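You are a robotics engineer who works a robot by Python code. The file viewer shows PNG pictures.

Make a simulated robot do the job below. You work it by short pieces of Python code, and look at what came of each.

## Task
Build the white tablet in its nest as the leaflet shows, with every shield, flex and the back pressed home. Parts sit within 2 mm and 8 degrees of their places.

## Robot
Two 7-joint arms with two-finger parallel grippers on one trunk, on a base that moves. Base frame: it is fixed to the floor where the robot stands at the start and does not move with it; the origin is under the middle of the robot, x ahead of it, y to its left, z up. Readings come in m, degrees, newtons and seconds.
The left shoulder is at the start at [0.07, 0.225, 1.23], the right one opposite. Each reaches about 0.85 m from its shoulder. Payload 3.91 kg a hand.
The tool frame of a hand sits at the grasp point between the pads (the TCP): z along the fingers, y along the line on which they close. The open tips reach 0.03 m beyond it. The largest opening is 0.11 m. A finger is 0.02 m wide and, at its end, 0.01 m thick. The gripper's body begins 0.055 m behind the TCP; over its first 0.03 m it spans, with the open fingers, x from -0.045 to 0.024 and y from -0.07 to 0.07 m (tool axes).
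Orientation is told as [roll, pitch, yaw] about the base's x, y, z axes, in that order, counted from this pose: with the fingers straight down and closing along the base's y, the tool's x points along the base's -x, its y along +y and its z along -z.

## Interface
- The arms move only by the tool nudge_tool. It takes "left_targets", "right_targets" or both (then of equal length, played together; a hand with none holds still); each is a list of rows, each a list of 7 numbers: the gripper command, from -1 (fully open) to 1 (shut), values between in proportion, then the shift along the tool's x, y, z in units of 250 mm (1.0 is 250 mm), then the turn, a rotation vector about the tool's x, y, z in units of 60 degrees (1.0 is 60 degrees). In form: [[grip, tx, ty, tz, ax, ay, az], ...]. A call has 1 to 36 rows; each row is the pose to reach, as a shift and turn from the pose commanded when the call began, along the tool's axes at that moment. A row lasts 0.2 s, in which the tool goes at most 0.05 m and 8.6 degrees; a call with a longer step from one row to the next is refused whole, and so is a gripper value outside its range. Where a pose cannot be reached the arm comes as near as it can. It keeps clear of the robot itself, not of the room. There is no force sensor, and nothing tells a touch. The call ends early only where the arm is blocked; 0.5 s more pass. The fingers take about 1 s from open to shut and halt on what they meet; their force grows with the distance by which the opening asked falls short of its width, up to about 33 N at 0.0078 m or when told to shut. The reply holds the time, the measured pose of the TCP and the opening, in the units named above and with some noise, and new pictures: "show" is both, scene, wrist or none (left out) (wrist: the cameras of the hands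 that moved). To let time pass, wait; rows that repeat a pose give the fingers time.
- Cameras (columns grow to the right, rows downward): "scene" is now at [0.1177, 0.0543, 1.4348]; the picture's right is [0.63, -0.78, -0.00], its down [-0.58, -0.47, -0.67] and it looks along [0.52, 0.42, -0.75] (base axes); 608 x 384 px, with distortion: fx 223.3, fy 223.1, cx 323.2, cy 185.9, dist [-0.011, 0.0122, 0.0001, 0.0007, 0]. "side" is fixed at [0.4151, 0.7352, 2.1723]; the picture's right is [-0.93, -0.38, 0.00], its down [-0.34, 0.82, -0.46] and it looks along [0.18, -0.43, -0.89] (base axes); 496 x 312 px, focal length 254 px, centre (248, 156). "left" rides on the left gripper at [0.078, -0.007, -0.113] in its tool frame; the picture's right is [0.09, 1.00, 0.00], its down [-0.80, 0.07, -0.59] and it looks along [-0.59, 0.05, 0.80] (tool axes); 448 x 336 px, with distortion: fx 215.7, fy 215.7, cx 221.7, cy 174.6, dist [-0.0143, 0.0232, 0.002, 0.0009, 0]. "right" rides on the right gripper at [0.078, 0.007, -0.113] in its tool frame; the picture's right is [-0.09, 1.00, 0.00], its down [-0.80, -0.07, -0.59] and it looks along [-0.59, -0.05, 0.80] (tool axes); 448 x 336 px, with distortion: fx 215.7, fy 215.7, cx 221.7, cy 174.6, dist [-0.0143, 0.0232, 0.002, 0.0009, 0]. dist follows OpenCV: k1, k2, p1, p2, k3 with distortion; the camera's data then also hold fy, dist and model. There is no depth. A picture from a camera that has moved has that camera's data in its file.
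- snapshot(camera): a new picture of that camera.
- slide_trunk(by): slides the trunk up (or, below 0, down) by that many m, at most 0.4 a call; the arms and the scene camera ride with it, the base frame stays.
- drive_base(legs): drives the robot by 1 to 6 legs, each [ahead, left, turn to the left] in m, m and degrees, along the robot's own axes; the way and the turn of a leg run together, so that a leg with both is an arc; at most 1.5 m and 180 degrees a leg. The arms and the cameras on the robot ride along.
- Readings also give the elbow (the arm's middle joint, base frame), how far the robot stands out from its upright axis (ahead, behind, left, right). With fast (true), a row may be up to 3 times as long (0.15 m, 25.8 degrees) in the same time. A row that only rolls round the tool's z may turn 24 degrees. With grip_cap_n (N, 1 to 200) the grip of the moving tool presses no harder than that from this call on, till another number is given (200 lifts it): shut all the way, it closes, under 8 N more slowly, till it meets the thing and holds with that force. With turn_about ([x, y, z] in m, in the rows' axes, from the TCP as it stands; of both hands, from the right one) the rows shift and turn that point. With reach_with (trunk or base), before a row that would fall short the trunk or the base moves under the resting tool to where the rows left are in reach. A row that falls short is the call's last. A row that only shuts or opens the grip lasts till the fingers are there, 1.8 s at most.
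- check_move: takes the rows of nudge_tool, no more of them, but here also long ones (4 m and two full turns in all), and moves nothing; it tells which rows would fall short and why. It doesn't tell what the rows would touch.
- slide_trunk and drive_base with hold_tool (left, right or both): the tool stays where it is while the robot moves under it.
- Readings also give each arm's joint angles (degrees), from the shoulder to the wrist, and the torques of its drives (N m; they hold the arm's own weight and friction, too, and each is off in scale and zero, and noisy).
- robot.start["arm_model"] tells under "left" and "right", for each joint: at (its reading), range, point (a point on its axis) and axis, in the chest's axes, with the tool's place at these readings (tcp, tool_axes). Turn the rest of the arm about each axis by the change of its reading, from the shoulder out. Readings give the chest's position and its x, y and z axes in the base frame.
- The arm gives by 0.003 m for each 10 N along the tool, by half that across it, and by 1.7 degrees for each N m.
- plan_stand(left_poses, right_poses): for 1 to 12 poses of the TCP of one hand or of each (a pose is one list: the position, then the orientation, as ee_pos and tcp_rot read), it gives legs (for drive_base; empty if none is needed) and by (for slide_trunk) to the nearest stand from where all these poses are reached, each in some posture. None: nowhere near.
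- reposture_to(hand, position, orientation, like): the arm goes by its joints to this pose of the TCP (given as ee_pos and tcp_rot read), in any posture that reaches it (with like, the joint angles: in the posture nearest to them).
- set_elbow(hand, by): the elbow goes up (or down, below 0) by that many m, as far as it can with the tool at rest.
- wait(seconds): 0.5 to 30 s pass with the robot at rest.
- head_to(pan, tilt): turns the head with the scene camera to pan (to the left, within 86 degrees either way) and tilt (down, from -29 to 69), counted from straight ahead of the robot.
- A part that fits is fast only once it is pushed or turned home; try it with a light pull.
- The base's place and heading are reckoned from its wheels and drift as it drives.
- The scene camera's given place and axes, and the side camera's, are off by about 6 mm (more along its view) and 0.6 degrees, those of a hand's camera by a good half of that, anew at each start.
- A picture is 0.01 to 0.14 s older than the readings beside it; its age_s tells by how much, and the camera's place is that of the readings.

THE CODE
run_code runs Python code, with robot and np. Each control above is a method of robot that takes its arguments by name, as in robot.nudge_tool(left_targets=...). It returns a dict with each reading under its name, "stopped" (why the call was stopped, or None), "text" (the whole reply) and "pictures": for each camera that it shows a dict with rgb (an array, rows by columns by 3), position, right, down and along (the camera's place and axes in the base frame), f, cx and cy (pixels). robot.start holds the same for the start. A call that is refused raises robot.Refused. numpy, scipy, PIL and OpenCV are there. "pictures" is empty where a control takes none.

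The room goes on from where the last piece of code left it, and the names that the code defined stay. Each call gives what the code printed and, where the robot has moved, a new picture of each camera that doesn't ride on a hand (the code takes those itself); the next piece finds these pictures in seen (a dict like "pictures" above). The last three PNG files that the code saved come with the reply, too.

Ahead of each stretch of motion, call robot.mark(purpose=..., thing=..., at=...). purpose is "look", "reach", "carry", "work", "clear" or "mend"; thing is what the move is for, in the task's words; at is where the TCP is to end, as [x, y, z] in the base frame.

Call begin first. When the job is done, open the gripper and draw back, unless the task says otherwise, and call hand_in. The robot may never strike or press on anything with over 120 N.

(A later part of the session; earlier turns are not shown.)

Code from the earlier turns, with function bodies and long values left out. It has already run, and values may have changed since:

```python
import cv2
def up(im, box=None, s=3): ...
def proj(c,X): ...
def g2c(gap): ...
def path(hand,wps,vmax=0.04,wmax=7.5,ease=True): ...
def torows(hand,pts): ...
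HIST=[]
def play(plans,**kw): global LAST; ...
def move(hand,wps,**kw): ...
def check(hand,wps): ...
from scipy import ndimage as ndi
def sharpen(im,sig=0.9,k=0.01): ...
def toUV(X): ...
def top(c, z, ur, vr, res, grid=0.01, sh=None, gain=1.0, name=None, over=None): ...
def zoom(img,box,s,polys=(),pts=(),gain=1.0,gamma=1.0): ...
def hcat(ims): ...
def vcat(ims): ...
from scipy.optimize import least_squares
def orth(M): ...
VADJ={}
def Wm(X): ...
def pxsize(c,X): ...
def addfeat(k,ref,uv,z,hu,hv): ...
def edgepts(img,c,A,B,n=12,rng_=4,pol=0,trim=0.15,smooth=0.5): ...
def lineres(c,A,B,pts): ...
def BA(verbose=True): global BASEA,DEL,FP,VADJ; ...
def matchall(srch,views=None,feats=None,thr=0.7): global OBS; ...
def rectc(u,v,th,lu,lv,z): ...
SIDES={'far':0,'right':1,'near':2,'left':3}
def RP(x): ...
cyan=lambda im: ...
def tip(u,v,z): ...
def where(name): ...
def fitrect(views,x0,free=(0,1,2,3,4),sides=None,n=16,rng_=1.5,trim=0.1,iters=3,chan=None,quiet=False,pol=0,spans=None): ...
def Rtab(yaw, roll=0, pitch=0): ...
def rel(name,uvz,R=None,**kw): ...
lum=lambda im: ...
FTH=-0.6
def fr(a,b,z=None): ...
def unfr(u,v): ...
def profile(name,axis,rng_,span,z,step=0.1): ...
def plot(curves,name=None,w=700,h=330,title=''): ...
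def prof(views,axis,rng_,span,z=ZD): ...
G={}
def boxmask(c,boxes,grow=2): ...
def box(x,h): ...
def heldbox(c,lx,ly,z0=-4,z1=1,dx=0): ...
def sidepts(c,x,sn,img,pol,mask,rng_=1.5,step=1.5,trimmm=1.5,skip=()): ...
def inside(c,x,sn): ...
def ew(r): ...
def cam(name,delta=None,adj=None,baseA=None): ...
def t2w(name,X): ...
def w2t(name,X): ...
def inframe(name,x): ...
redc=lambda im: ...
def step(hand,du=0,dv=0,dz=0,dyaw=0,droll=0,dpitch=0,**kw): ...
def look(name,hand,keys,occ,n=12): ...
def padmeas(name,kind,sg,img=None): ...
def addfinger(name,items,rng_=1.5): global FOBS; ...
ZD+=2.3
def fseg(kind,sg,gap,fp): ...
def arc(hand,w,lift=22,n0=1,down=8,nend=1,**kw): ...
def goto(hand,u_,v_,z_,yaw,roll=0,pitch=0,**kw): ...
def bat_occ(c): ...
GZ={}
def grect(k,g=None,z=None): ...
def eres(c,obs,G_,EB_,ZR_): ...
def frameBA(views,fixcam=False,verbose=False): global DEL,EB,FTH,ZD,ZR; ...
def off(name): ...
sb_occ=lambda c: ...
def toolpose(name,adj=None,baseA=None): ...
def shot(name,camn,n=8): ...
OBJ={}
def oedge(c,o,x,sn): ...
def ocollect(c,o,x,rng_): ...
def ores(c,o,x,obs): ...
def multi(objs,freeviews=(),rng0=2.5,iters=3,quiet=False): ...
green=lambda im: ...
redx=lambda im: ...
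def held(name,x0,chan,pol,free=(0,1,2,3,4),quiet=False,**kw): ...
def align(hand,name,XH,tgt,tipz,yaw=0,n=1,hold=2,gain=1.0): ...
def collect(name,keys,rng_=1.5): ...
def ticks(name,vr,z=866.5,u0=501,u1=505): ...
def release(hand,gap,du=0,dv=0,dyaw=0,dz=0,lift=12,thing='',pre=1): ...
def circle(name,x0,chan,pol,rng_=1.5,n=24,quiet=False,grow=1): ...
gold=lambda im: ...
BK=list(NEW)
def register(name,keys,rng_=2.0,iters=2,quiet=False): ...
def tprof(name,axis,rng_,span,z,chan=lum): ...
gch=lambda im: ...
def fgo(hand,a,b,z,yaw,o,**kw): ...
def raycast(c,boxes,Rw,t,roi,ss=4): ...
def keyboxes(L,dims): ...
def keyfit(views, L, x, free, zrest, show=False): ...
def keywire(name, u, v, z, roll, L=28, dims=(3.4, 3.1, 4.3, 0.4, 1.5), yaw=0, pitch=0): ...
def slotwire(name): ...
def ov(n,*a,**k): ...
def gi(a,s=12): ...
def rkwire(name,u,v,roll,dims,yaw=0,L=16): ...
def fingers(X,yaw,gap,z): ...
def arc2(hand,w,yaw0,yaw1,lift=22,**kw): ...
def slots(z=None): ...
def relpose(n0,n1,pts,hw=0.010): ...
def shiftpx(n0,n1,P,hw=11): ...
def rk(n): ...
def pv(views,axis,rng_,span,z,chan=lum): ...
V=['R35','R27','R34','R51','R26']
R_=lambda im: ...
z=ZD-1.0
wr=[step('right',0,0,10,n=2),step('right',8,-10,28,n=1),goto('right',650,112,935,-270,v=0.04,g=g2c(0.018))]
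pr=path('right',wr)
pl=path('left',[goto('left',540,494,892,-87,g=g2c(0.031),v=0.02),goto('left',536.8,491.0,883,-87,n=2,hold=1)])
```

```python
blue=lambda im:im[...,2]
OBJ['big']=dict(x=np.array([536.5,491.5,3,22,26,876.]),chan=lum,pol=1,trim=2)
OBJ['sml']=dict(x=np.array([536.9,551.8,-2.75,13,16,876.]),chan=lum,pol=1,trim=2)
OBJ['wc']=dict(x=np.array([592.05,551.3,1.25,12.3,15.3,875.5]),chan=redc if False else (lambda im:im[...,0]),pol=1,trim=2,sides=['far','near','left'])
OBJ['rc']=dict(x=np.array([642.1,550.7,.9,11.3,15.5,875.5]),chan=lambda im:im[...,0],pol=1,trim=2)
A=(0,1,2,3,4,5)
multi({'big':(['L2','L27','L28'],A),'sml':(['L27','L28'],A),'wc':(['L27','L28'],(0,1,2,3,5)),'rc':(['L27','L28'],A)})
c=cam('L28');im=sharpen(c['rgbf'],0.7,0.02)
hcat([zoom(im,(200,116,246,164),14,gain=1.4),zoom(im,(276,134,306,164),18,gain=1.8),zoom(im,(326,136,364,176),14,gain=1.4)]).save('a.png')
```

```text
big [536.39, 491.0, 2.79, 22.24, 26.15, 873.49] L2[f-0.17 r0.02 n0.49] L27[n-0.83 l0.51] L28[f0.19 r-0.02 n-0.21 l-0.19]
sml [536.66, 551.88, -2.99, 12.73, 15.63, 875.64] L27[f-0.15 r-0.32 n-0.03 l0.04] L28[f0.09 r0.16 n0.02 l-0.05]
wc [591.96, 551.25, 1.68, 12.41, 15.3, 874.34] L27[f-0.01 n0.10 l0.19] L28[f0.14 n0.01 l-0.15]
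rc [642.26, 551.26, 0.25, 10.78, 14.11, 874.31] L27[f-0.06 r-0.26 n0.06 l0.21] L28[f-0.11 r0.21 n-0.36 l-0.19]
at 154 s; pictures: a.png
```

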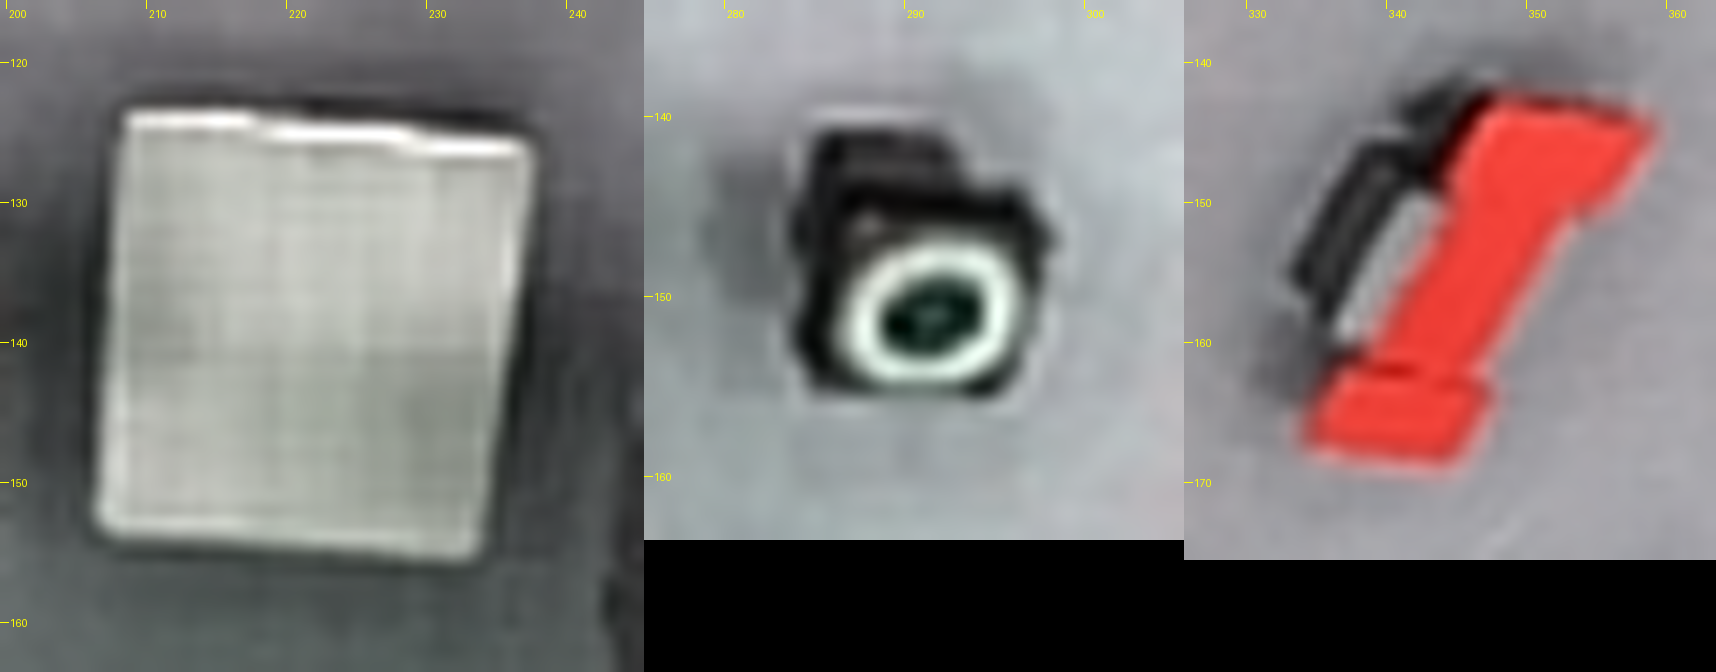

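```python
for v in ['L2','L3','L4','L28']:
    OBJ['big']['x']=np.array([536.5,491.5,3,22,26,876.,1.5])
    try: multi({'big':([v],(0,1,2,5))})
    except Exception as e: print(v,e)
for v in ['L27','L28']:
    OBJ['sml']['x']=np.array([536.9,551.8,-2.75,13,16,876.,1.5]);multi({'sml':([v],(0,1,2,5))})
print({k:VADJ[k].round(4) for k in VADJ if k in('L1','L2','L3','L4','L26','L27','L28')})
for n in ['L2','L3','L4','L10','L11','L12']: where(n)
hcat([top(cam(n),0.8744,(0.49,0.70),(0.37,0.57),0.0004,gain=1.2) for n in ['L2','L28','L10']]).save('a.png')
```

```text
big [536.35, 490.78, 2.54, 22.0, 26.0, 872.27, 1.5] L2[f0.01 r-0.01 n-0.00]
big [535.73, 491.08, 2.68, 22.0, 26.0, 874.02, 1.5] L3[f0.07 r-0.06 n0.09 l-0.04]
big [534.47, 490.58, 2.78, 22.0, 26.0, 872.66, 1.5] L4[f0.07 r-0.06 n0.05 l-0.05]
big [536.25, 490.66, 2.72, 22.0, 26.0, 873.37, 1.5] L28[f-0.17 r0.17 n-0.17 l0.16]
sml [533.89, 549.27, -2.68, 13.0, 16.0, 868.64, 1.5] L27[f0.04 r-0.03 n0.02 l-0.05]
sml [537.07, 551.34, -3.06, 13.0, 16.0, 870.57, 1.5] L28[f-0.02 r-0.01 n0.00 l0.01]
{'L1': array([-0.0002, -0.0005,  0.0001, -0.0006,  0.0005, -0.001 ]), 'L2': array([ 0.001 ,  0.0003, -0.0002,  0.0003, -0.001 ,  0.0002]), 'L3': array([ 0.0005,  0.0002, -0.0001,  0.    , -0.0001,  0.    ]), 'L4': array([0., 0., 0., 0., 0., 0.])}
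L2 tip uvz [564.98 420.69 887.35] rpy [  0.32  -0.07 -95.08] gap 0.0958 cmd tip [563.8  420.99 887.  ]
L3 tip uvz [562.06 423.07 872.21] rpy [ -0.31   0.28 -94.59] gap 0.09 cmd tip [562.46 422.44 871.87]
L4 tip uvz [560.63 422.26 871.41] rpy [ -0.5   -0.05 -94.54] gap 0.0834 cmd tip [562.46 422.44 871.87]
L10 tip uvz [760.69 407.44 893.13] rpy [  0.21  -0.15 175.16] gap 0.1086 cmd tip [760.8 405.3 894. ]
L11 tip uvz [761.28 405.45 876.5 ] rpy [ -0.21   0.35 175.16] gap 0.1055 cmd tip [760.71 404.51 876.77]
L12 tip uvz [761.35 404.84 877.44] rpy [  0.02   0.05 175.08] gap 0.0955 cmd tip [760.71 404.81 876.17]
at 154 s; pictures: a.png
```

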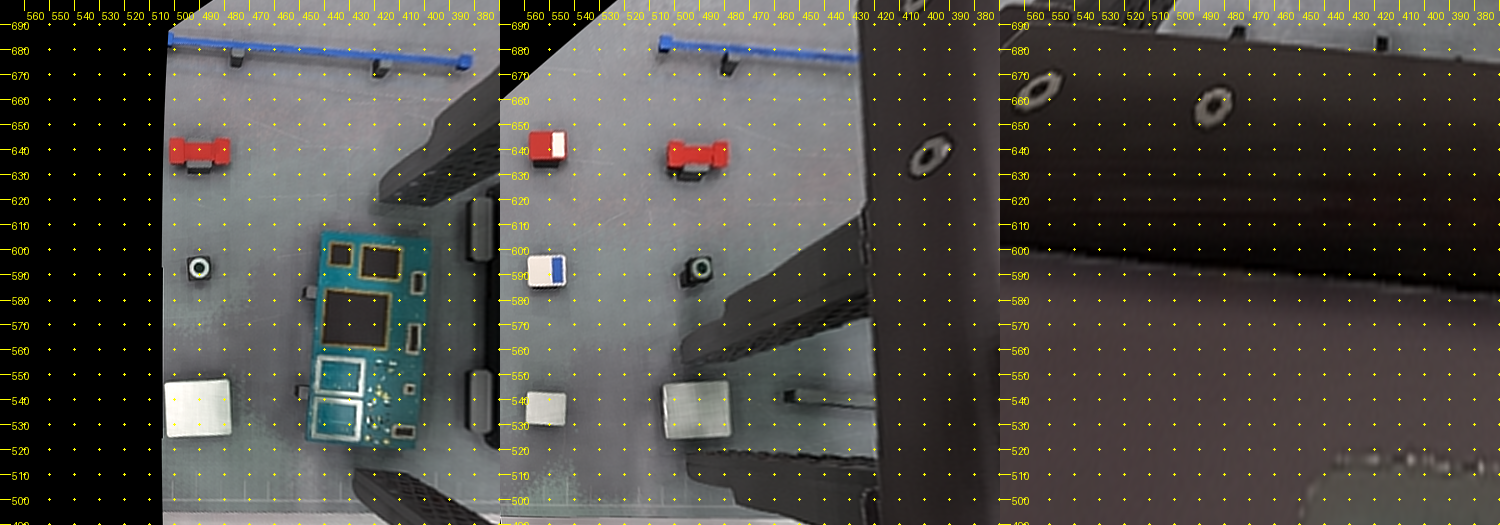

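```python
def blob(name,P,chan,rad=6.0,sig=None):
    """centre (px) of a ring/blob by symmetric matching in the rectified plane"""
    c=cam(name);res=0.1;n=int(rad/res);g=np.arange(-n-25,n+26)*res
    uu,vv=np.meshgrid(g,g,indexing='ij');pts=np.c_[uu.ravel()+P[0],vv.ravel()+P[1],np.full(uu.size,P[2])]
    q=proj(c,Wm(pts/1e3));a=ndi.map_coordinates(chan(c['rgbf']),[q[:,1],q[:,0]],order=3).reshape(uu.shape).astype(np.float32)
    r=np.hypot(*np.meshgrid(g[25:-25],g[25:-25]));T=(np.exp(-((r-2.8)/0.8)**2)).astype(np.float32);M=(r<4.2).astype(np.float32)
    k=int(4.3/res);T=T[n-k:n+k+1,n-k:n+k+1];M=M[n-k:n+k+1,n-k:n+k+1];T=(T-(T*M).sum()/M.sum())*M
    s=cv2.filter2D(a,-1,T)[n:-n,n:-n];i,j=np.unravel_index(s.argmax(),s.shape);d=(np.array([i,j])-25)*res
    return proj(c,Wm(np.array([[P[0]+d[0],P[1]+d[1],P[2]]])/1e3))[0],d
VS=['L1','L2','L3','L4','L26','L27','L28']
lens={v:blob(v,[591.5,491,879],lum) for v in VS}
for v in VS: print(v,lens[v][1].round(2),(toUV(cam(v)['position'])*1e3).round(0))
def tri(obs,x0):
    s=least_squares(lambda x:np.concatenate([proj(cam(v),Wm(x[None]/1e3))[0]-q for v,q in obs.items()]),np.array(x0,float));return s.x.round(2),s.fun.round(1)
print(tri({v:lens[v][0] for v in VS},[591.5,491,879]))
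OBJ['big']['x']=np.array([536.5,491.5,3,22,26,876.,1.5]);OBJ['sml']['x']=np.array([536.9,551.8,-2.75,13,16,876.,1.5])
multi({'big':(['L1','L2','L3','L4','L26','L27','L28'],A),'sml':(['L26','L27','L28'],A),'wc':(['L26','L27','L28'],(0,1,2,3,5)),'rc':(['L26','L27','L28'],A)})
```

```text
L1 [0.6 0.1] [ 564.  487. 1103.]
L2 [ 0.7 -0.3] [ 564.  499. 1029.]
L3 [ 0.  -0.1] [ 562.  500. 1014.]
L4 [-1.5 -0.5] [ 561.  500. 1013.]
L26 [0.5 0.5] [ 604.  608. 1056.]
L27 [0.1 0.4] [ 603.  609. 1056.]
L28 [-0.7  1. ] [ 525.  569. 1023.]
(array([591.66, 490.63, 877.14]), array([-0.9,  0.7, -1.5, -0.1, -0.5,  0.3,  2.5, -0.6, -0.2, -0.3,  0.2, -0.4, -0.1,  0.4]))
big [536.05, 491.03, 3.07, 21.82, 25.66, 874.93, 1.5] L1[f-0.46 r0.36 n0.60] L2[f-0.90 r-0.12 n1.13 l-0.04] L3[f0.25 r-0.02 n-0.13 l-0.39] L4[f1.72 r-0.36 n-1.44 l0.35] L26[n0.23 l0.32] L27[n-0.14 l0.37] L28[f-0.27 r0.59 n-0.02 l-0.41]
sml [536.7, 551.78, -2.97, 12.49, 15.42, 876.0, 1.5] L26[f-0.26 r-0.16 n0.32 l0.16] L27[f0.15 r-0.19 n-0.04 l0.17] L28[f0.05 r0.23 n-0.16 l-0.25]
wc [592.14, 551.17, 1.67, 12.45, 15.3, 873.96] L26[f-0.20 n0.45 l0.04] L27[f0.23 n-0.12 l0.20] L28[f0.15 n-0.00 l-0.22]
rc [642.53, 551.12, 0.26, 10.7, 14.15, 874.02] L26[f-0.25 r-0.10 n0.19 l0.11] L27[f0.12 r-0.20 n-0.21 l0.17] L28[f-0.12 r0.33 n-0.44 l-0.29]
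at 154 s; pictures: none, as the robot has not moved
```

```python
move('left',[step('left',-0.1,-0.2,-9.2,n=2,hold=1)])
shot('L29','left',24);where('L29');print(off('L29'))
OBJ['big']['x']=np.array([536.2,491,3,21.8,25.7,875.,1.5]);multi({'big':(['L29'],(0,1,2,3,4))})
multi({'big':(['L28','L29'],A),'sml':(['L28','L29'],A)},freeviews=['L29'])
c=cam('L29');im=sharpen(c['rgbf'],0.7,0.02)
zoom(im,(180,110,266,180),12,gain=1.6).save('a.png')
```

```text
left t 155.0 ee [0.4561 0.5677 0.905 ] [0.0, -0.3, -78.3] gap 0.0324 err mm [-0.2  1.4  1.2] deg [-0.29 -0.06 -0.  ] q [109.9, 68.0, -126.8, 121.7, -70.4, -3.3, 54.2] elbow [0.2452, 0.7411, 1.2674] chest z 1.2342 stopped None
L29 tip uvz [536.71 491.73 874.59] rpy [  0.02  -0.24 -86.99] gap 0.0324 cmd tip [536.7 490.8 873.8]
[-0.01092749 -0.93389244 -0.79241187]
big [536.91, 490.69, 2.71, 22.27, 25.59, 875.0, 1.5] L29[f-0.01 r-0.01 n0.00 l0.01]
big [535.07, 498.73, 2.72, 19.99, 22.98, 888.95, 1.5] L28[f0.03 r-0.00 n0.01 l0.01] L29[f-0.06 r0.00 n-0.02 l0.01]
sml [535.99, 552.84, -3.1, 11.9, 14.59, 883.86, 1.5] L28[f0.00 r-0.02 n0.03 l-0.01] L29[f-0.02 r0.01 n-0.01 l0.02]
L29 [-0.71  0.07 -0.14] [-0.    0.01 -0.02]
at 155 s; pictures: scene, side, a.png
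```

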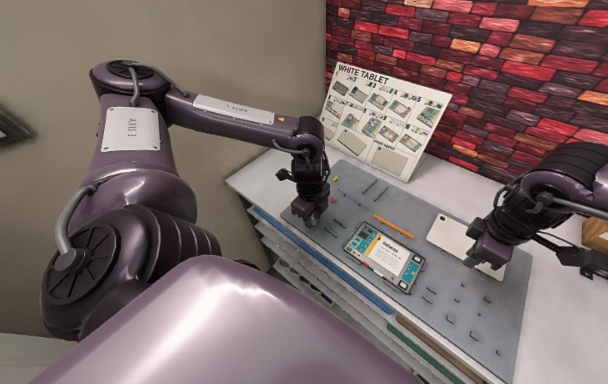

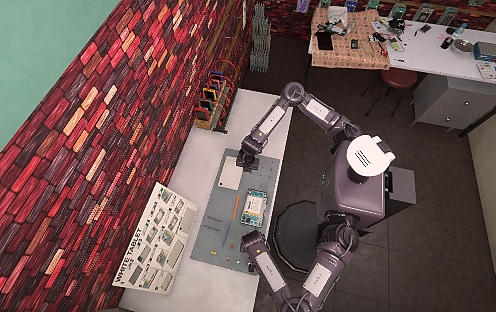

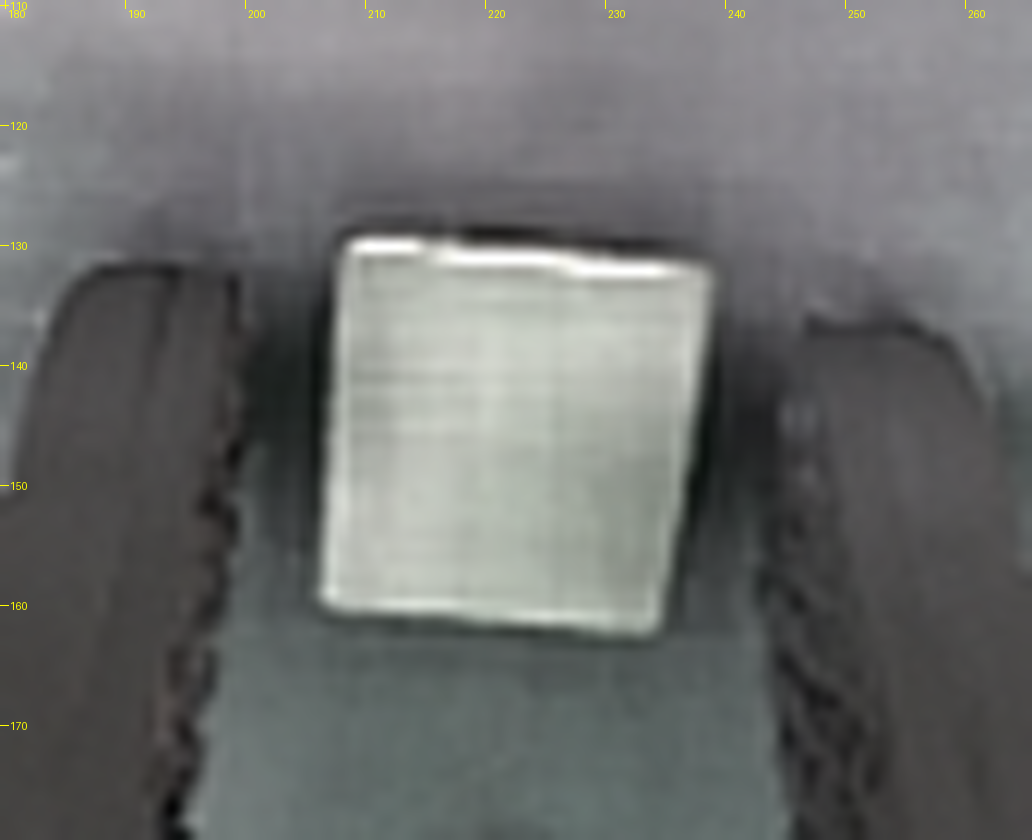

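```python
VADJ.pop('L29',None)
move('left',[step('left',0,-0.4,-0.8),dict(g=1.0)],grip_cap_n=8)
shot('L30','left',24);where('L30');print(off('L30'))
XH=held('L30',[0,-0.5,0,22,25.7,2.0,1.5],lum,1,free=(0,1,2,4),trim=2,sides=['left','right'])
c=cam('L30');im=sharpen(c['rgbf'],0.7,0.02)
zoom(im,(180,110,266,180),12,gain=1.6).save('a.png')
```

```text
left t 156.3 ee [0.4549 0.5659 0.9027] [0.2, -0.1, -78.3] gap 0.0213 err mm [-1.4 -0.  -0.3] deg [-0.06 -0.22  0.  ] q [109.7, 67.8, -126.8, 121.9, -70.2, -3.7, 54.5] elbow [0.246, 0.7366, 1.2659] chest z 1.2342 stopped None
L30 tip uvz [535.25 490.59 873.25] rpy [  0.24  -0.07 -87.04] gap 0.0213 cmd tip [536.7 490.4 873. ]
[ 1.45207782 -0.19092041 -0.24643067]
_ [0.0, -0.07, -0.53, 22.0, 25.41, 2.0, 1.5] T:L30[l0.00 r-0.01]
at 156 s; pictures: scene, side, a.png
```

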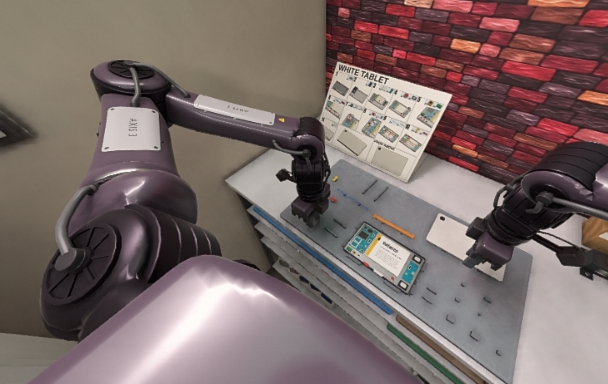

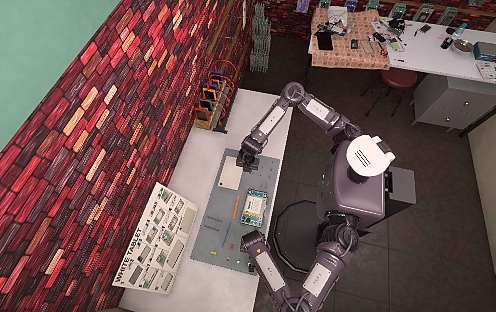

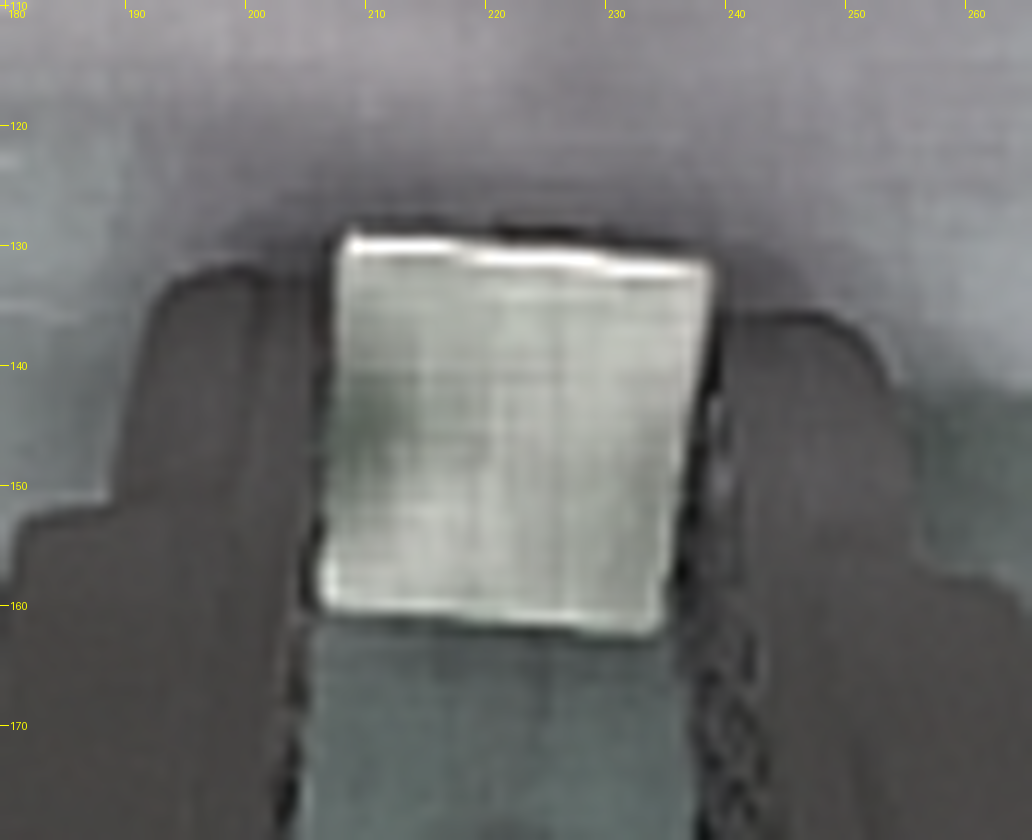

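```python
for n in ['L5','L6','L7','L8','L9']: print(n,off(n).round(2))
robot.mark(purpose='carry',thing='big shield',at=list(tip(*fr(*G['cB'][:2]),ZD+0.9)))
w=fgo('left',G['cB'][0],G['cB'][1],5.0,-90,[0.3,0,0])
move('left',arc('left',w,lift=20))
X,r=look('L31','left',['RIM','B','sL','cM','cS']+BK,lambda c:[heldbox(c,28,24,-4,1)],n=16);print(off('L31'))
XH=held('L31',[0,0,0,22,25.7,2.0,1.5],lum,1,free=(0,1,2,4),trim=2,sides=['left','right'])
print(inframe('L31',XH),G['cB'])
up(np.clip(cam('L31')['rgbf'],0,255).astype(np.uint8),None,2).save('a.png')
```

```text
L5 [-1.31 -0.6  -0.39]
L6 [-1.62  0.6  -3.05]
L7 [ 0.1   0.45 -0.49]
L8 [-0.24  0.5  -0.82]
L9 [ 0.17 -0.34 -0.36]
left t 158.5 ee [0.5299 0.4335 0.9073] [-0.1, 0.0, -81.9] gap 0.0218 err mm [-1.  -0.3 -0.5] deg [-0.01  0.1  -0.07] q [102.9, 37.3, -118.3, 110.6, -67.5, 2.5, 71.0] elbow [0.3813, 0.6548, 1.2837] chest z 1.2361 stopped None
Traceback (most recent call last):
  File "code34", line 11, in look
    shot(name,hand,n);OCC[name]=occ;register(name,keys);return where(name)
                                    ~~~~~~~~^^^^^^^^^^^
  File "code89", line 4, in register
    _reg0(name,keys,rng_,iters,True)
    ~~~~~^^^^^^^^^^^^^^^^^^^^^^^^^^^
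  File "code32", line 20, in register
    s_=least_squares(res,a0*1e3,loss='soft_l1');VADJ[name]=s_.x/1e3
  File "code32", line 19, in res
    def res(x): return np.r_[ew(eres(cam(name,None,x/1e3),EOBS[name],G,EB,ZR)),x/1e3/VS]
                                                                               ~~~~~^~~
TypeError: ufunc 'divide' not supported for the input types, and the inputs could not be safely coerced to any supported types according to the casting rule ''safe''
at 159 s; pictures: scene, side
```

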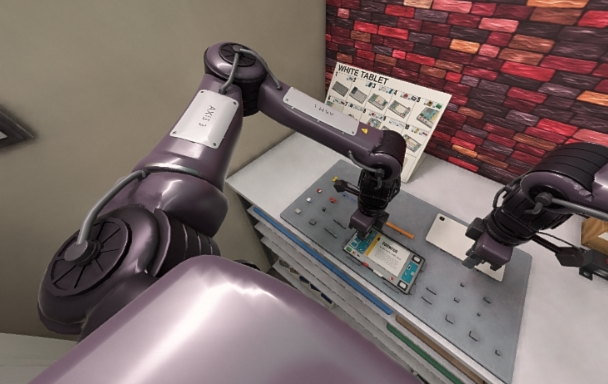

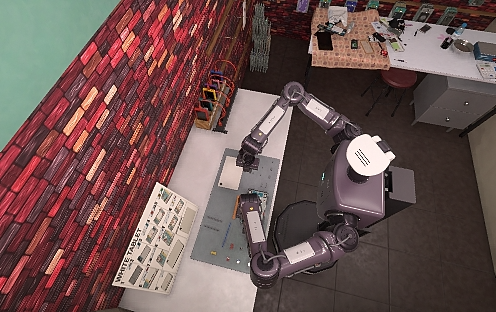

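```python
import linecache,re,types
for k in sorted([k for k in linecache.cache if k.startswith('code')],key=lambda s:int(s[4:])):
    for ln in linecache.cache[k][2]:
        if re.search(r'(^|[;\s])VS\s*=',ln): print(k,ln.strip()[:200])
def gnames(co):
    import dis
    s={i.argval for i in dis.get_instructions(co) if i.opname=='LOAD_GLOBAL'}
    for c_ in co.co_consts:
        if isinstance(c_,types.CodeType): s|=gnames(c_)
    return s
use={}
for k,f in list(globals().items()):
    if isinstance(f,types.FunctionType) and f.__code__.co_filename.startswith('code'):
        for n_ in gnames(f.__code__): use.setdefault(n_,[]).append(k)
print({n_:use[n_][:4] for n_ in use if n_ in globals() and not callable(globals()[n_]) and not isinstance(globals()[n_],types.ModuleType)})
print([n_ for n_ in ['A','P','V','R_','bx','blue','lens','ov','slots','rk','tri','blob','pv','gi','fingers','relpose'] if n_ in use],{n_:use[n_] for n_ in ['A','P','V','R_','blue','tri','blob','pv','fingers','ov'] if n_ in use})
```

```text
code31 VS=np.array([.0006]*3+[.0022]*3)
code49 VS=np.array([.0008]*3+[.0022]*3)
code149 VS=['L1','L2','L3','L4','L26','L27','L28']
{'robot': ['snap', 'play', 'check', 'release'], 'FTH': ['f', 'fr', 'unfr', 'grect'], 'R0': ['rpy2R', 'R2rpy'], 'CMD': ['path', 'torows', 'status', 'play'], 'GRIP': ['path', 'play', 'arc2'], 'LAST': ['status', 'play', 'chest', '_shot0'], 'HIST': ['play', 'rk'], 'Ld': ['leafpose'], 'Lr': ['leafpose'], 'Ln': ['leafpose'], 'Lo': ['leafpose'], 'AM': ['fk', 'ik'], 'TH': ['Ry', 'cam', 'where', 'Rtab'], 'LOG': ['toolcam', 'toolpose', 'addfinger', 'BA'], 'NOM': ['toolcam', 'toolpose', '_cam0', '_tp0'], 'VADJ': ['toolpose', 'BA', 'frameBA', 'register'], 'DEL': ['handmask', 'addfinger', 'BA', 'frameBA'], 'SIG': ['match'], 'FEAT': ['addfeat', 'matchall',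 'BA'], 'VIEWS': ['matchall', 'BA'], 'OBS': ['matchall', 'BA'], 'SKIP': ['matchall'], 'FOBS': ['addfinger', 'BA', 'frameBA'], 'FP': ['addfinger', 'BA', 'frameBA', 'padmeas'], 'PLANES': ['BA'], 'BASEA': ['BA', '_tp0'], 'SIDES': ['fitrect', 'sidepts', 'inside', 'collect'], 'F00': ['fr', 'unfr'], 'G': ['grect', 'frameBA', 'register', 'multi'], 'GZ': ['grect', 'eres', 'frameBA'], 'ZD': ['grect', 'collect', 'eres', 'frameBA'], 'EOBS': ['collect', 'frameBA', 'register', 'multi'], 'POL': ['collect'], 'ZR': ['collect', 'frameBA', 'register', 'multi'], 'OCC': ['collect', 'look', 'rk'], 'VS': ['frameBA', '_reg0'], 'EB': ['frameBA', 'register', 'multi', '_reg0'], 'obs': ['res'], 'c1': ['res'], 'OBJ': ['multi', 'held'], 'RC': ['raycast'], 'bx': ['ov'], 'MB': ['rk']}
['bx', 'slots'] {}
at 159 s; pictures: none, as the robot has not moved
```

```python
VS=np.array([.0008]*3+[.0022]*3)
register('L31',['RIM','B','sL','cM','cS']+BK);X,r=where('L31');print(off('L31'))
XH=held('L31',[0,0,0,22,25.7,2.0,1.5],lum,1,free=(0,1,2,4),trim=2,sides=['left','right'])
print(inframe('L31',XH),G['cB'])
c=cam('L31');im=sharpen(c['rgbf'],0.7,0.02)
zoom(im,(120,90,320,210),6,gain=1.2).save('a.png')
```

```text
L31 adj [0.18 0.67 0.23] [-0.75 -0.28  0.16] edges 23 rms 0.12 B.l -0.50 dC.f 0.34
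L31 tip uvz [590.48 348.62 877.92] rpy [  0.11  -0.82 -90.45] gap 0.0218 cmd tip [590.42 348.55 877.77]
[-0.06704269 -0.0640098  -0.1550531 ]
_ [-0.0, -0.01, -0.51, 22.0, 25.66, 2.0, 1.5] T:L31[l0.01 r-0.01]
(array([17.80468952, 72.80025097, -0.4308964 ,  7.15504065]), array([6.99408374, 7.35962524, 7.31599756, 6.95045606])) [17.44210448 72.71795661 20.61627969 24.57612769]
at 159 s; pictures: a.png
```

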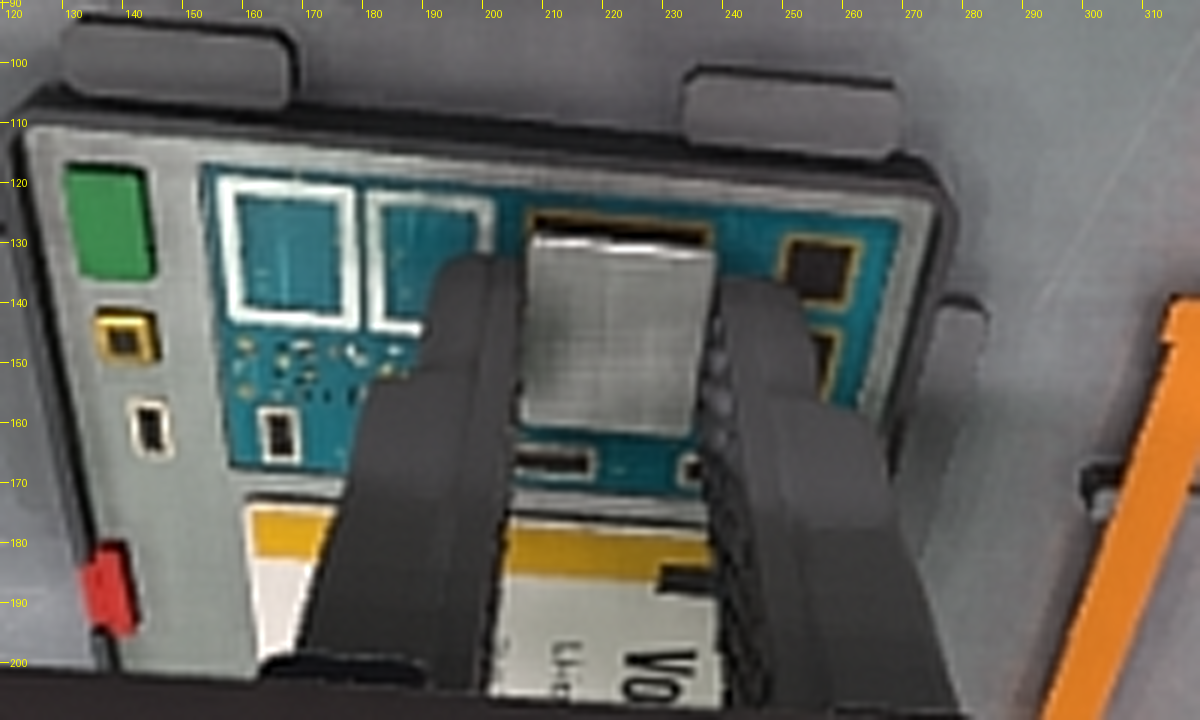

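```python
move('left',[align('left','L31',XH,G['cB'],1.0,n=2,hold=1,gain=0.8)])
LK=['RIM','B','sL','cM','cS']+BK
X,r=look('L32','left',LK,lambda c:[heldbox(c,28,24,-4,1)],n=16);print(off('L32'))
XH=held('L32',[0,0,0,22,25.7,2.0,1.5],lum,1,free=(0,1,2,4),trim=2,sides=['left','right'])
print(inframe('L32',XH),G['cB'])
for h in HIST[-2:]: print(h[4]['left_joint torques'])
c=cam('L32');im=sharpen(c['rgbf'],0.7,0.02)
zoom(im,(170,105,280,180),10,gain=1.2).save('a.png')
```

```text
offset [0.36 0.08] yaw -0.43 tip 5.16
left t 159.3 ee [0.5308 0.4338 0.9045] [-0.1, 0.0, -81.4] gap 0.0218 err mm [0.2 0.1 0.9] deg [-0.01  0.1   0.09] q [102.5, 37.3, -118.3, 110.3, -67.2, 2.1, 71.3] elbow [0.3823, 0.6566, 1.2817] chest z 1.2361 stopped None
L32 adj [-0.16  0.3  -0.18] [-0.88 -0.15  0.19] edges 23 rms 0.17 B.l -0.33 b2.l 0.53 dC.f 0.35 dC.r 0.36
L32 tip uvz [590.45 349.   874.48] rpy [ -0.08  -0.91 -89.92] gap 0.0218 cmd tip [590.13 348.49 873.61]
[-0.32141677 -0.51030124 -0.8689149 ]
_ [-0.0, -0.07, -0.54, 22.0, 25.56, 2.0, 1.5] T:L32[l0.02 r-0.02]
(array([17.77183483, 73.12806031,  0.07305667,  3.71470786]), array([3.49764766, 3.90395209, 3.93176806, 3.52546363])) [17.44210448 72.71795661 20.61627969 24.57612769]
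[14.5, -0.66, 7.72, -0.96, 0.05, -0.16, -0.12]
[14.25, -0.78, 7.72, -0.56, 0.14, -0.18, -0.12]
at 159 s; pictures: scene, side, a.png
```

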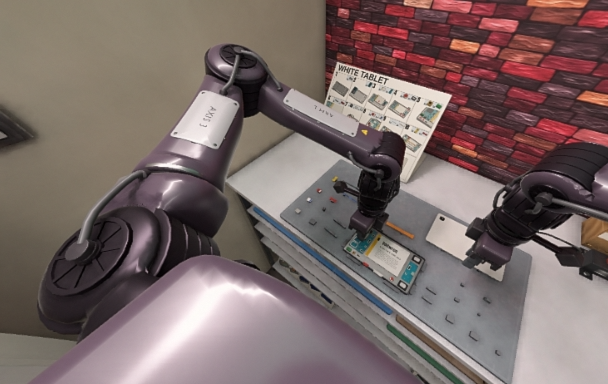

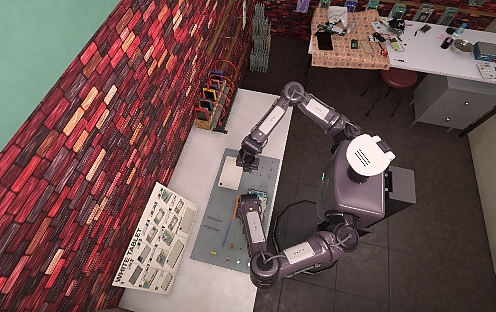

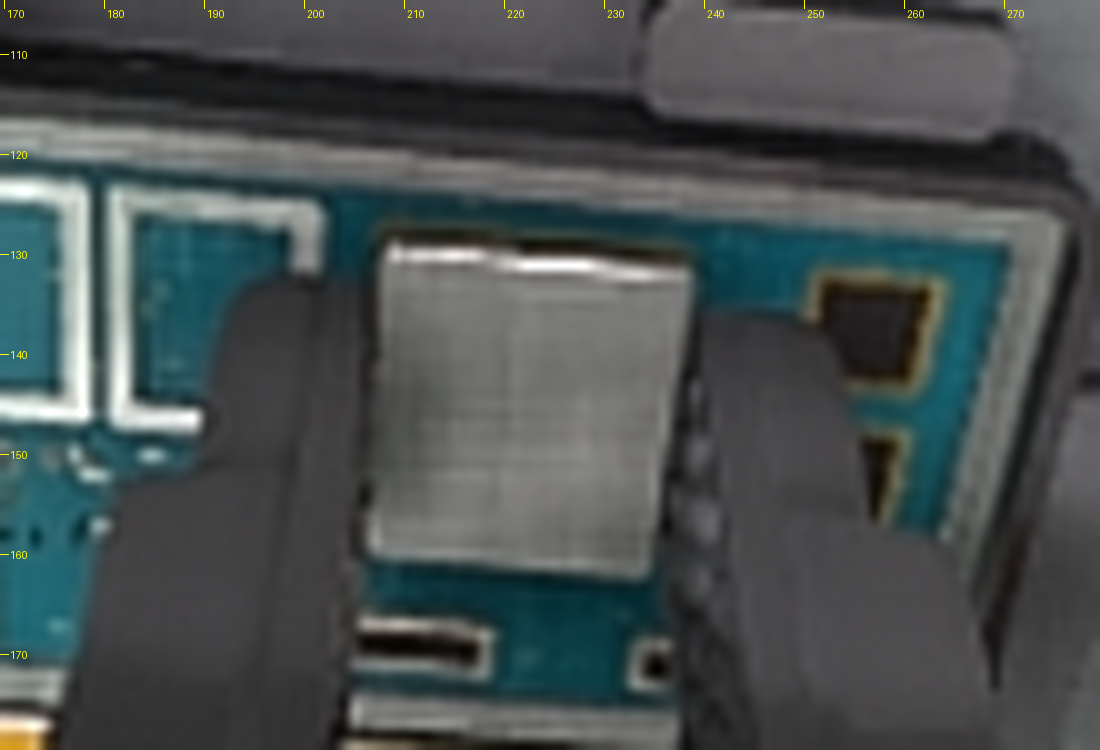

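```python
robot.mark(purpose='clear',thing='big shield',at=list(tip(*fr(*G['cB'][:2]),ZD+0.9)))
w=step('left',-0.3,-0.3,-0.8)
move('left',[dict(w,n=1),dict(w,g=g2c(0.026),gnow=True,hold=3)])
X,r=look('L33','left',LK,lambda c:[heldbox(c,28,24,-4,4)],n=16);print(off('L33'))
OBJ['big']['x']=np.r_[grect('cB')[:3],22,25.6,ZD+0.8,1.5];multi({'big':(['L33'],(0,1,2,3,4))});x=OBJ['big']['x'];print(unfr(*x[:2])-G['cB'][:2],x[2]-FTH)
c=cam('L33');im=sharpen(c['rgbf'],0.7,0.02)
zoom(im,(170,105,280,180),10,gain=1.2).save('a.png')
```

```text
left t 160.7 ee [0.5311 0.4343 0.9028] [-0.2, 0.0, -81.4] gap 0.0261 err mm [ 0.7  0.9 -0. ] deg [-0.03  0.2   0.09] q [102.3, 37.2, -118.4, 110.2, -67.1, 2.1, 71.2] elbow [0.3817, 0.6533, 1.2786] chest z 1.2361 stopped None
L33 adj [0.4  0.44 0.15] [-0.83 -0.01  0.1 ] edges 26 rms 0.12 B.l -0.42 b1.n 0.52 b2.f 0.32 b2.l 0.52 dC.f 0.33
L33 tip uvz [590.7  348.65 873.53] rpy [ -0.3   -0.86 -90.03] gap 0.0261 cmd tip [589.83 348.19 872.81]
[-0.87056587 -0.46505807 -0.72054688]
big [590.43, 349.06, 0.51, 22.1, 25.71, 873.57, 1.5] L33[f-0.00 r0.01 n0.01 l-0.00]
[0.31007245 0.50881822] 1.0444112891544521
at 161 s; pictures: scene, side, a.png
```

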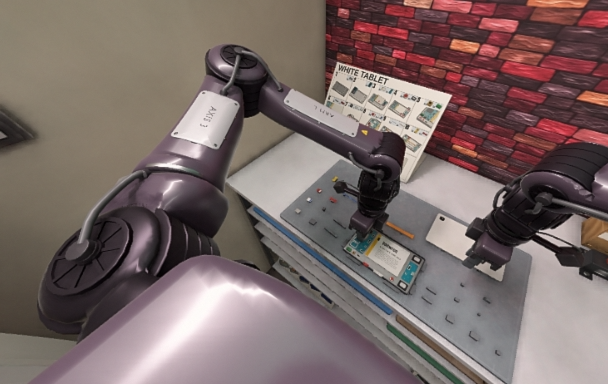

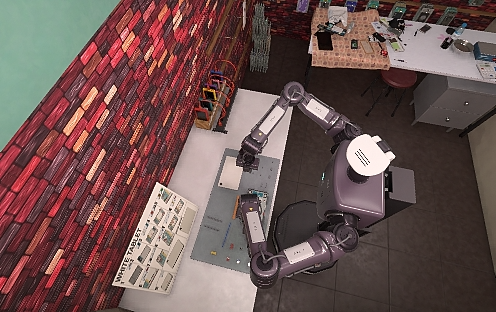

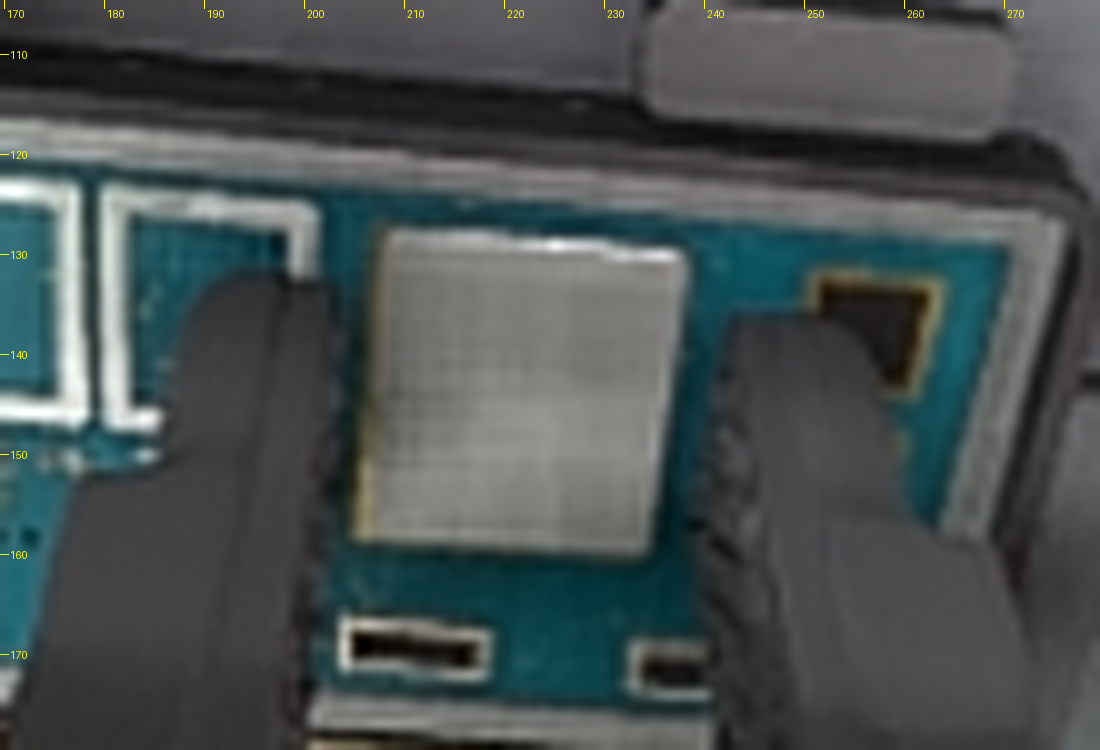

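```python
w=goto('left',536.8,551.7,881.5,-182.9,g=g2c(0.025))
ws=arc2('left',w,-90.1,-182.9,lift=22);check('left',ws)
robot.mark(purpose='reach',thing='small shield',at=list(tip(536.8,551.7,874)))
move('left',ws)
shot('L34','left',24);X,r=where('L34');print(off('L34'))
OBJ['sml']['x']=np.array([536.9,551.8,-2.75,13,16,875.7,1.5]);multi({'sml':(['L34'],(0,1,2,3,4))})
multi({'sml':(['L34','L27','L28'],A),'wc':(['L34','L27','L28'],(0,1,2,3,5))})
up(np.clip(cam('L34')['rgbf'],0,255).astype(np.uint8),None,2).save('a.png')
```

```text
17 every row is in reach
left t 164.7 ee [0.4467 0.6267 0.912 ] [0.2, -0.2, -174.1] gap 0.0261 err mm [-0.5  0.2  0.5] deg [-0.22  0.18  0.1 ] q [117.3, 77.1, -131.9, 117.9, -73.7, -1.8, -54.1] elbow [0.1991, 0.7483, 1.2608] chest z 1.2333 stopped None
L34 tip uvz [537.06 551.87 882.32] rpy [  0.23  -0.13 177.17] gap 0.0261 cmd tip [536.8 551.7 881.5]
[-0.26242533 -0.17331669 -0.8189587 ]
sml [536.17, 551.21, -2.45, 12.18, 15.84, 875.7, 1.5] L34[f-0.03 r-0.01 n-0.01 l-0.00]
sml [536.6, 551.73, -2.83, 12.39, 15.43, 876.29, 1.5] L34[f0.23 r-0.89 n0.05 l0.43] L27[f-0.11 r-0.02 n0.11 l0.04] L28[f-0.09 r0.39 n-0.12 l-0.35]
wc [591.77, 551.09, 1.68, 12.31, 15.3, 874.69] L34[f0.32 n-0.07 l0.43] L27[f-0.31 n0.31 l-0.09] L28[f0.05 n0.02 l-0.39]
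at 165 s; pictures: scene, side, a.png
```

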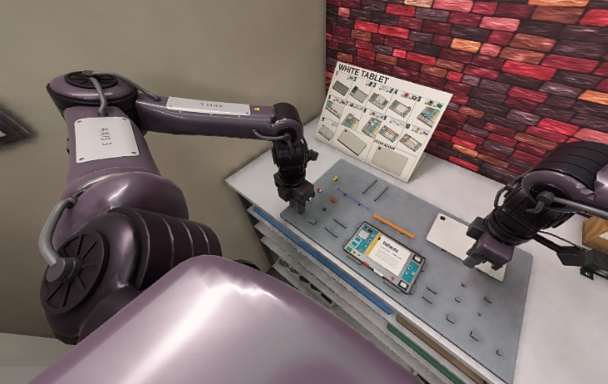

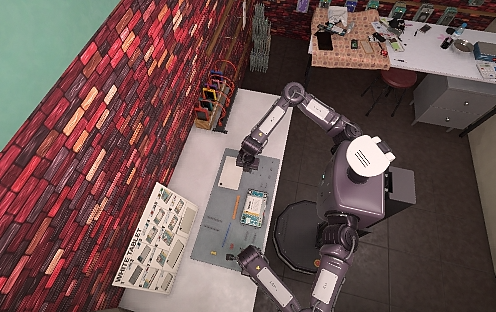

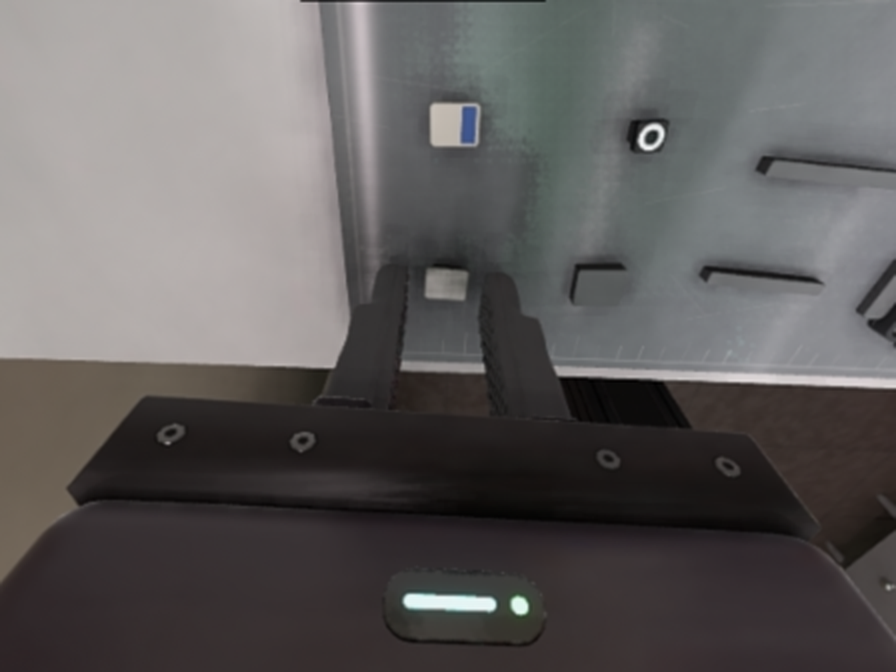

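```python
move('left',[step('left',-0.6,-0.6,-8.1,0.3,n=2,hold=1),dict(g=1.0)],grip_cap_n=8)
shot('L35','left',24);where('L35');print(off('L35'))
XH=held('L35',[0,0,0,12.4,15.8,1.8,1.5],lum,1,free=(0,1,2,3,4),trim=2)
c=cam('L35');im=sharpen(c['rgbf'],0.7,0.02)
zoom(im,(190,115,256,175),12,gain=1.4).save('a.png')
```

```text
left t 167.0 ee [0.447  0.6269 0.9042] [0.2, -0.1, -174.1] gap 0.015 err mm [0.3 1.  0.8] deg [-0.21  0.08 -0.2 ] q [111.3, 77.5, -127.4, 117.1, -73.0, -3.4, -54.8] elbow [0.1992, 0.751, 1.256] chest z 1.2347 stopped None
L35 tip uvz [537.1  551.45 873.97] rpy [  0.3   -0.08 177.15] gap 0.015 cmd tip [536.2 551.1 873.4]
[-0.89767483 -0.35032798 -0.56654838]
_ [-0.55, 0.02, -1.8, 12.4, 15.8, 1.8, 1.5] T:L35[f-0.01 n-0.01]
at 167 s; pictures: scene, side, a.png
```

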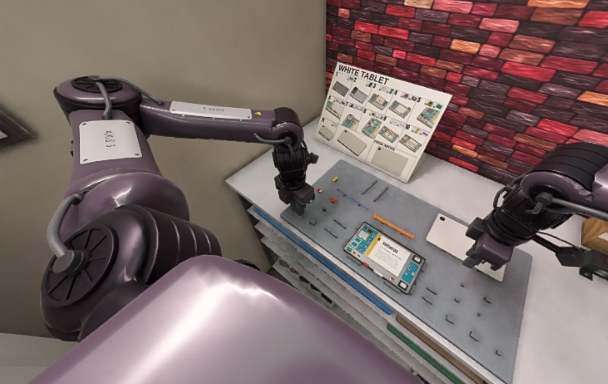

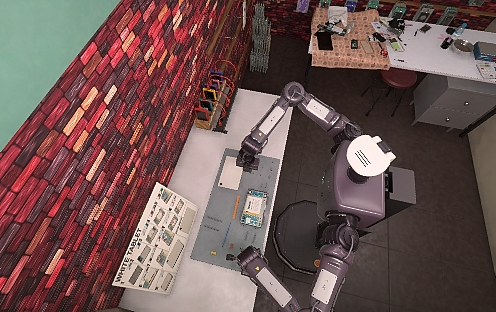

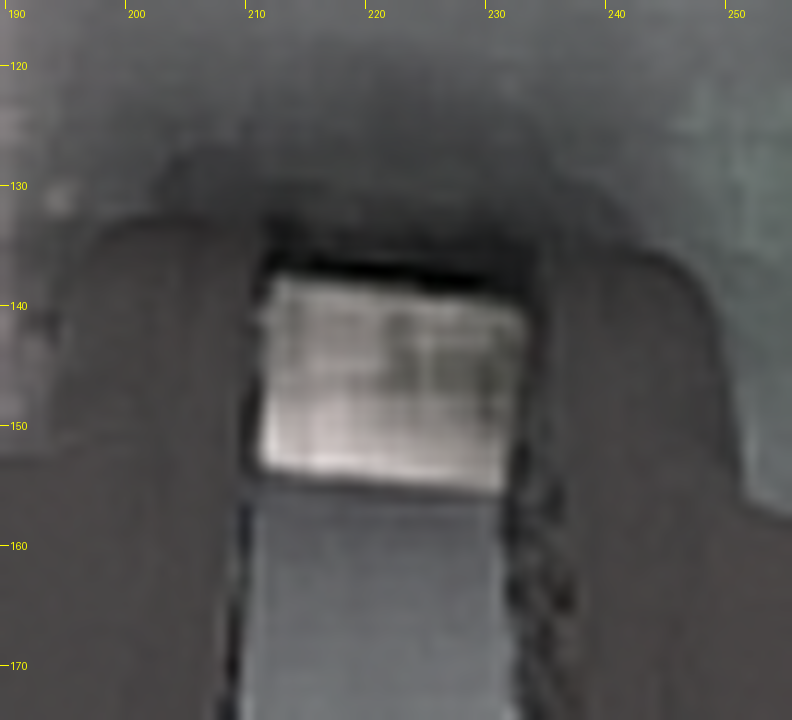

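```python
robot.mark(purpose='carry',thing='small shield',at=list(tip(*fr(*G['cM'][:2]),ZD+0.9)))
w=fgo('left',G['cM'][0]+0.5,G['cM'][1],5.5,-180,[-0.5,-0.2,-0.3])
move('left',arc('left',w,lift=20))
LK2=['RIM','B','sL','cS']+BK
X,r=look('L36','left',LK2,lambda c:[heldbox(c,15,18,-4,1)],n=16);print(off('L36'))
XH=held('L36',[-.5,0,0,12.4,15.8,1.8,1.5],lum,1,free=(0,1,2,3,4),trim=2)
print(inframe('L36',XH),G['cM'])
c=cam('L36');im=sharpen(c['rgbf'],0.7,0.02)
zoom(im,(150,100,300,200),8,gain=1.2).save('a.png')
```

```text
left t 169.6 ee [0.5542 0.429  0.9074] [0.3, -0.2, -171.8] gap 0.015 err mm [-0.2  0.1 -0.6] deg [-0.33  0.16  0.03] q [102.1, 34.9, -116.6, 105.3, -68.3, 4.5, -21.2] elbow [0.3905, 0.6459, 1.2762] chest z 1.2305 stopped None
L36 adj [0.46 0.26 1.04] [ 0.07  0.04 -0.04] edges 7 rms 0.39 B.r 0.78 B.l -0.59 kF.r 0.51
L36 tip uvz [613.39 339.82 878.43] rpy [  0.3   -0.21 179.31] gap 0.015 cmd tip [612.95 340.12 877.97]
[-0.4452593   0.30660687 -0.46168385]
_ [-0.43, -0.01, -4.87, 12.13, 15.8, 1.8, 1.5] T:L36[f0.00 n0.02]
(array([40.37630828, 64.20229073, -5.03289915,  7.46324284]), array([7.39965424, 7.48802007, 7.52683145, 7.43846561])) [40.34630977 64.7049524  11.688148   14.6835134 ]
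at 170 s; pictures: scene, side, a.png
```

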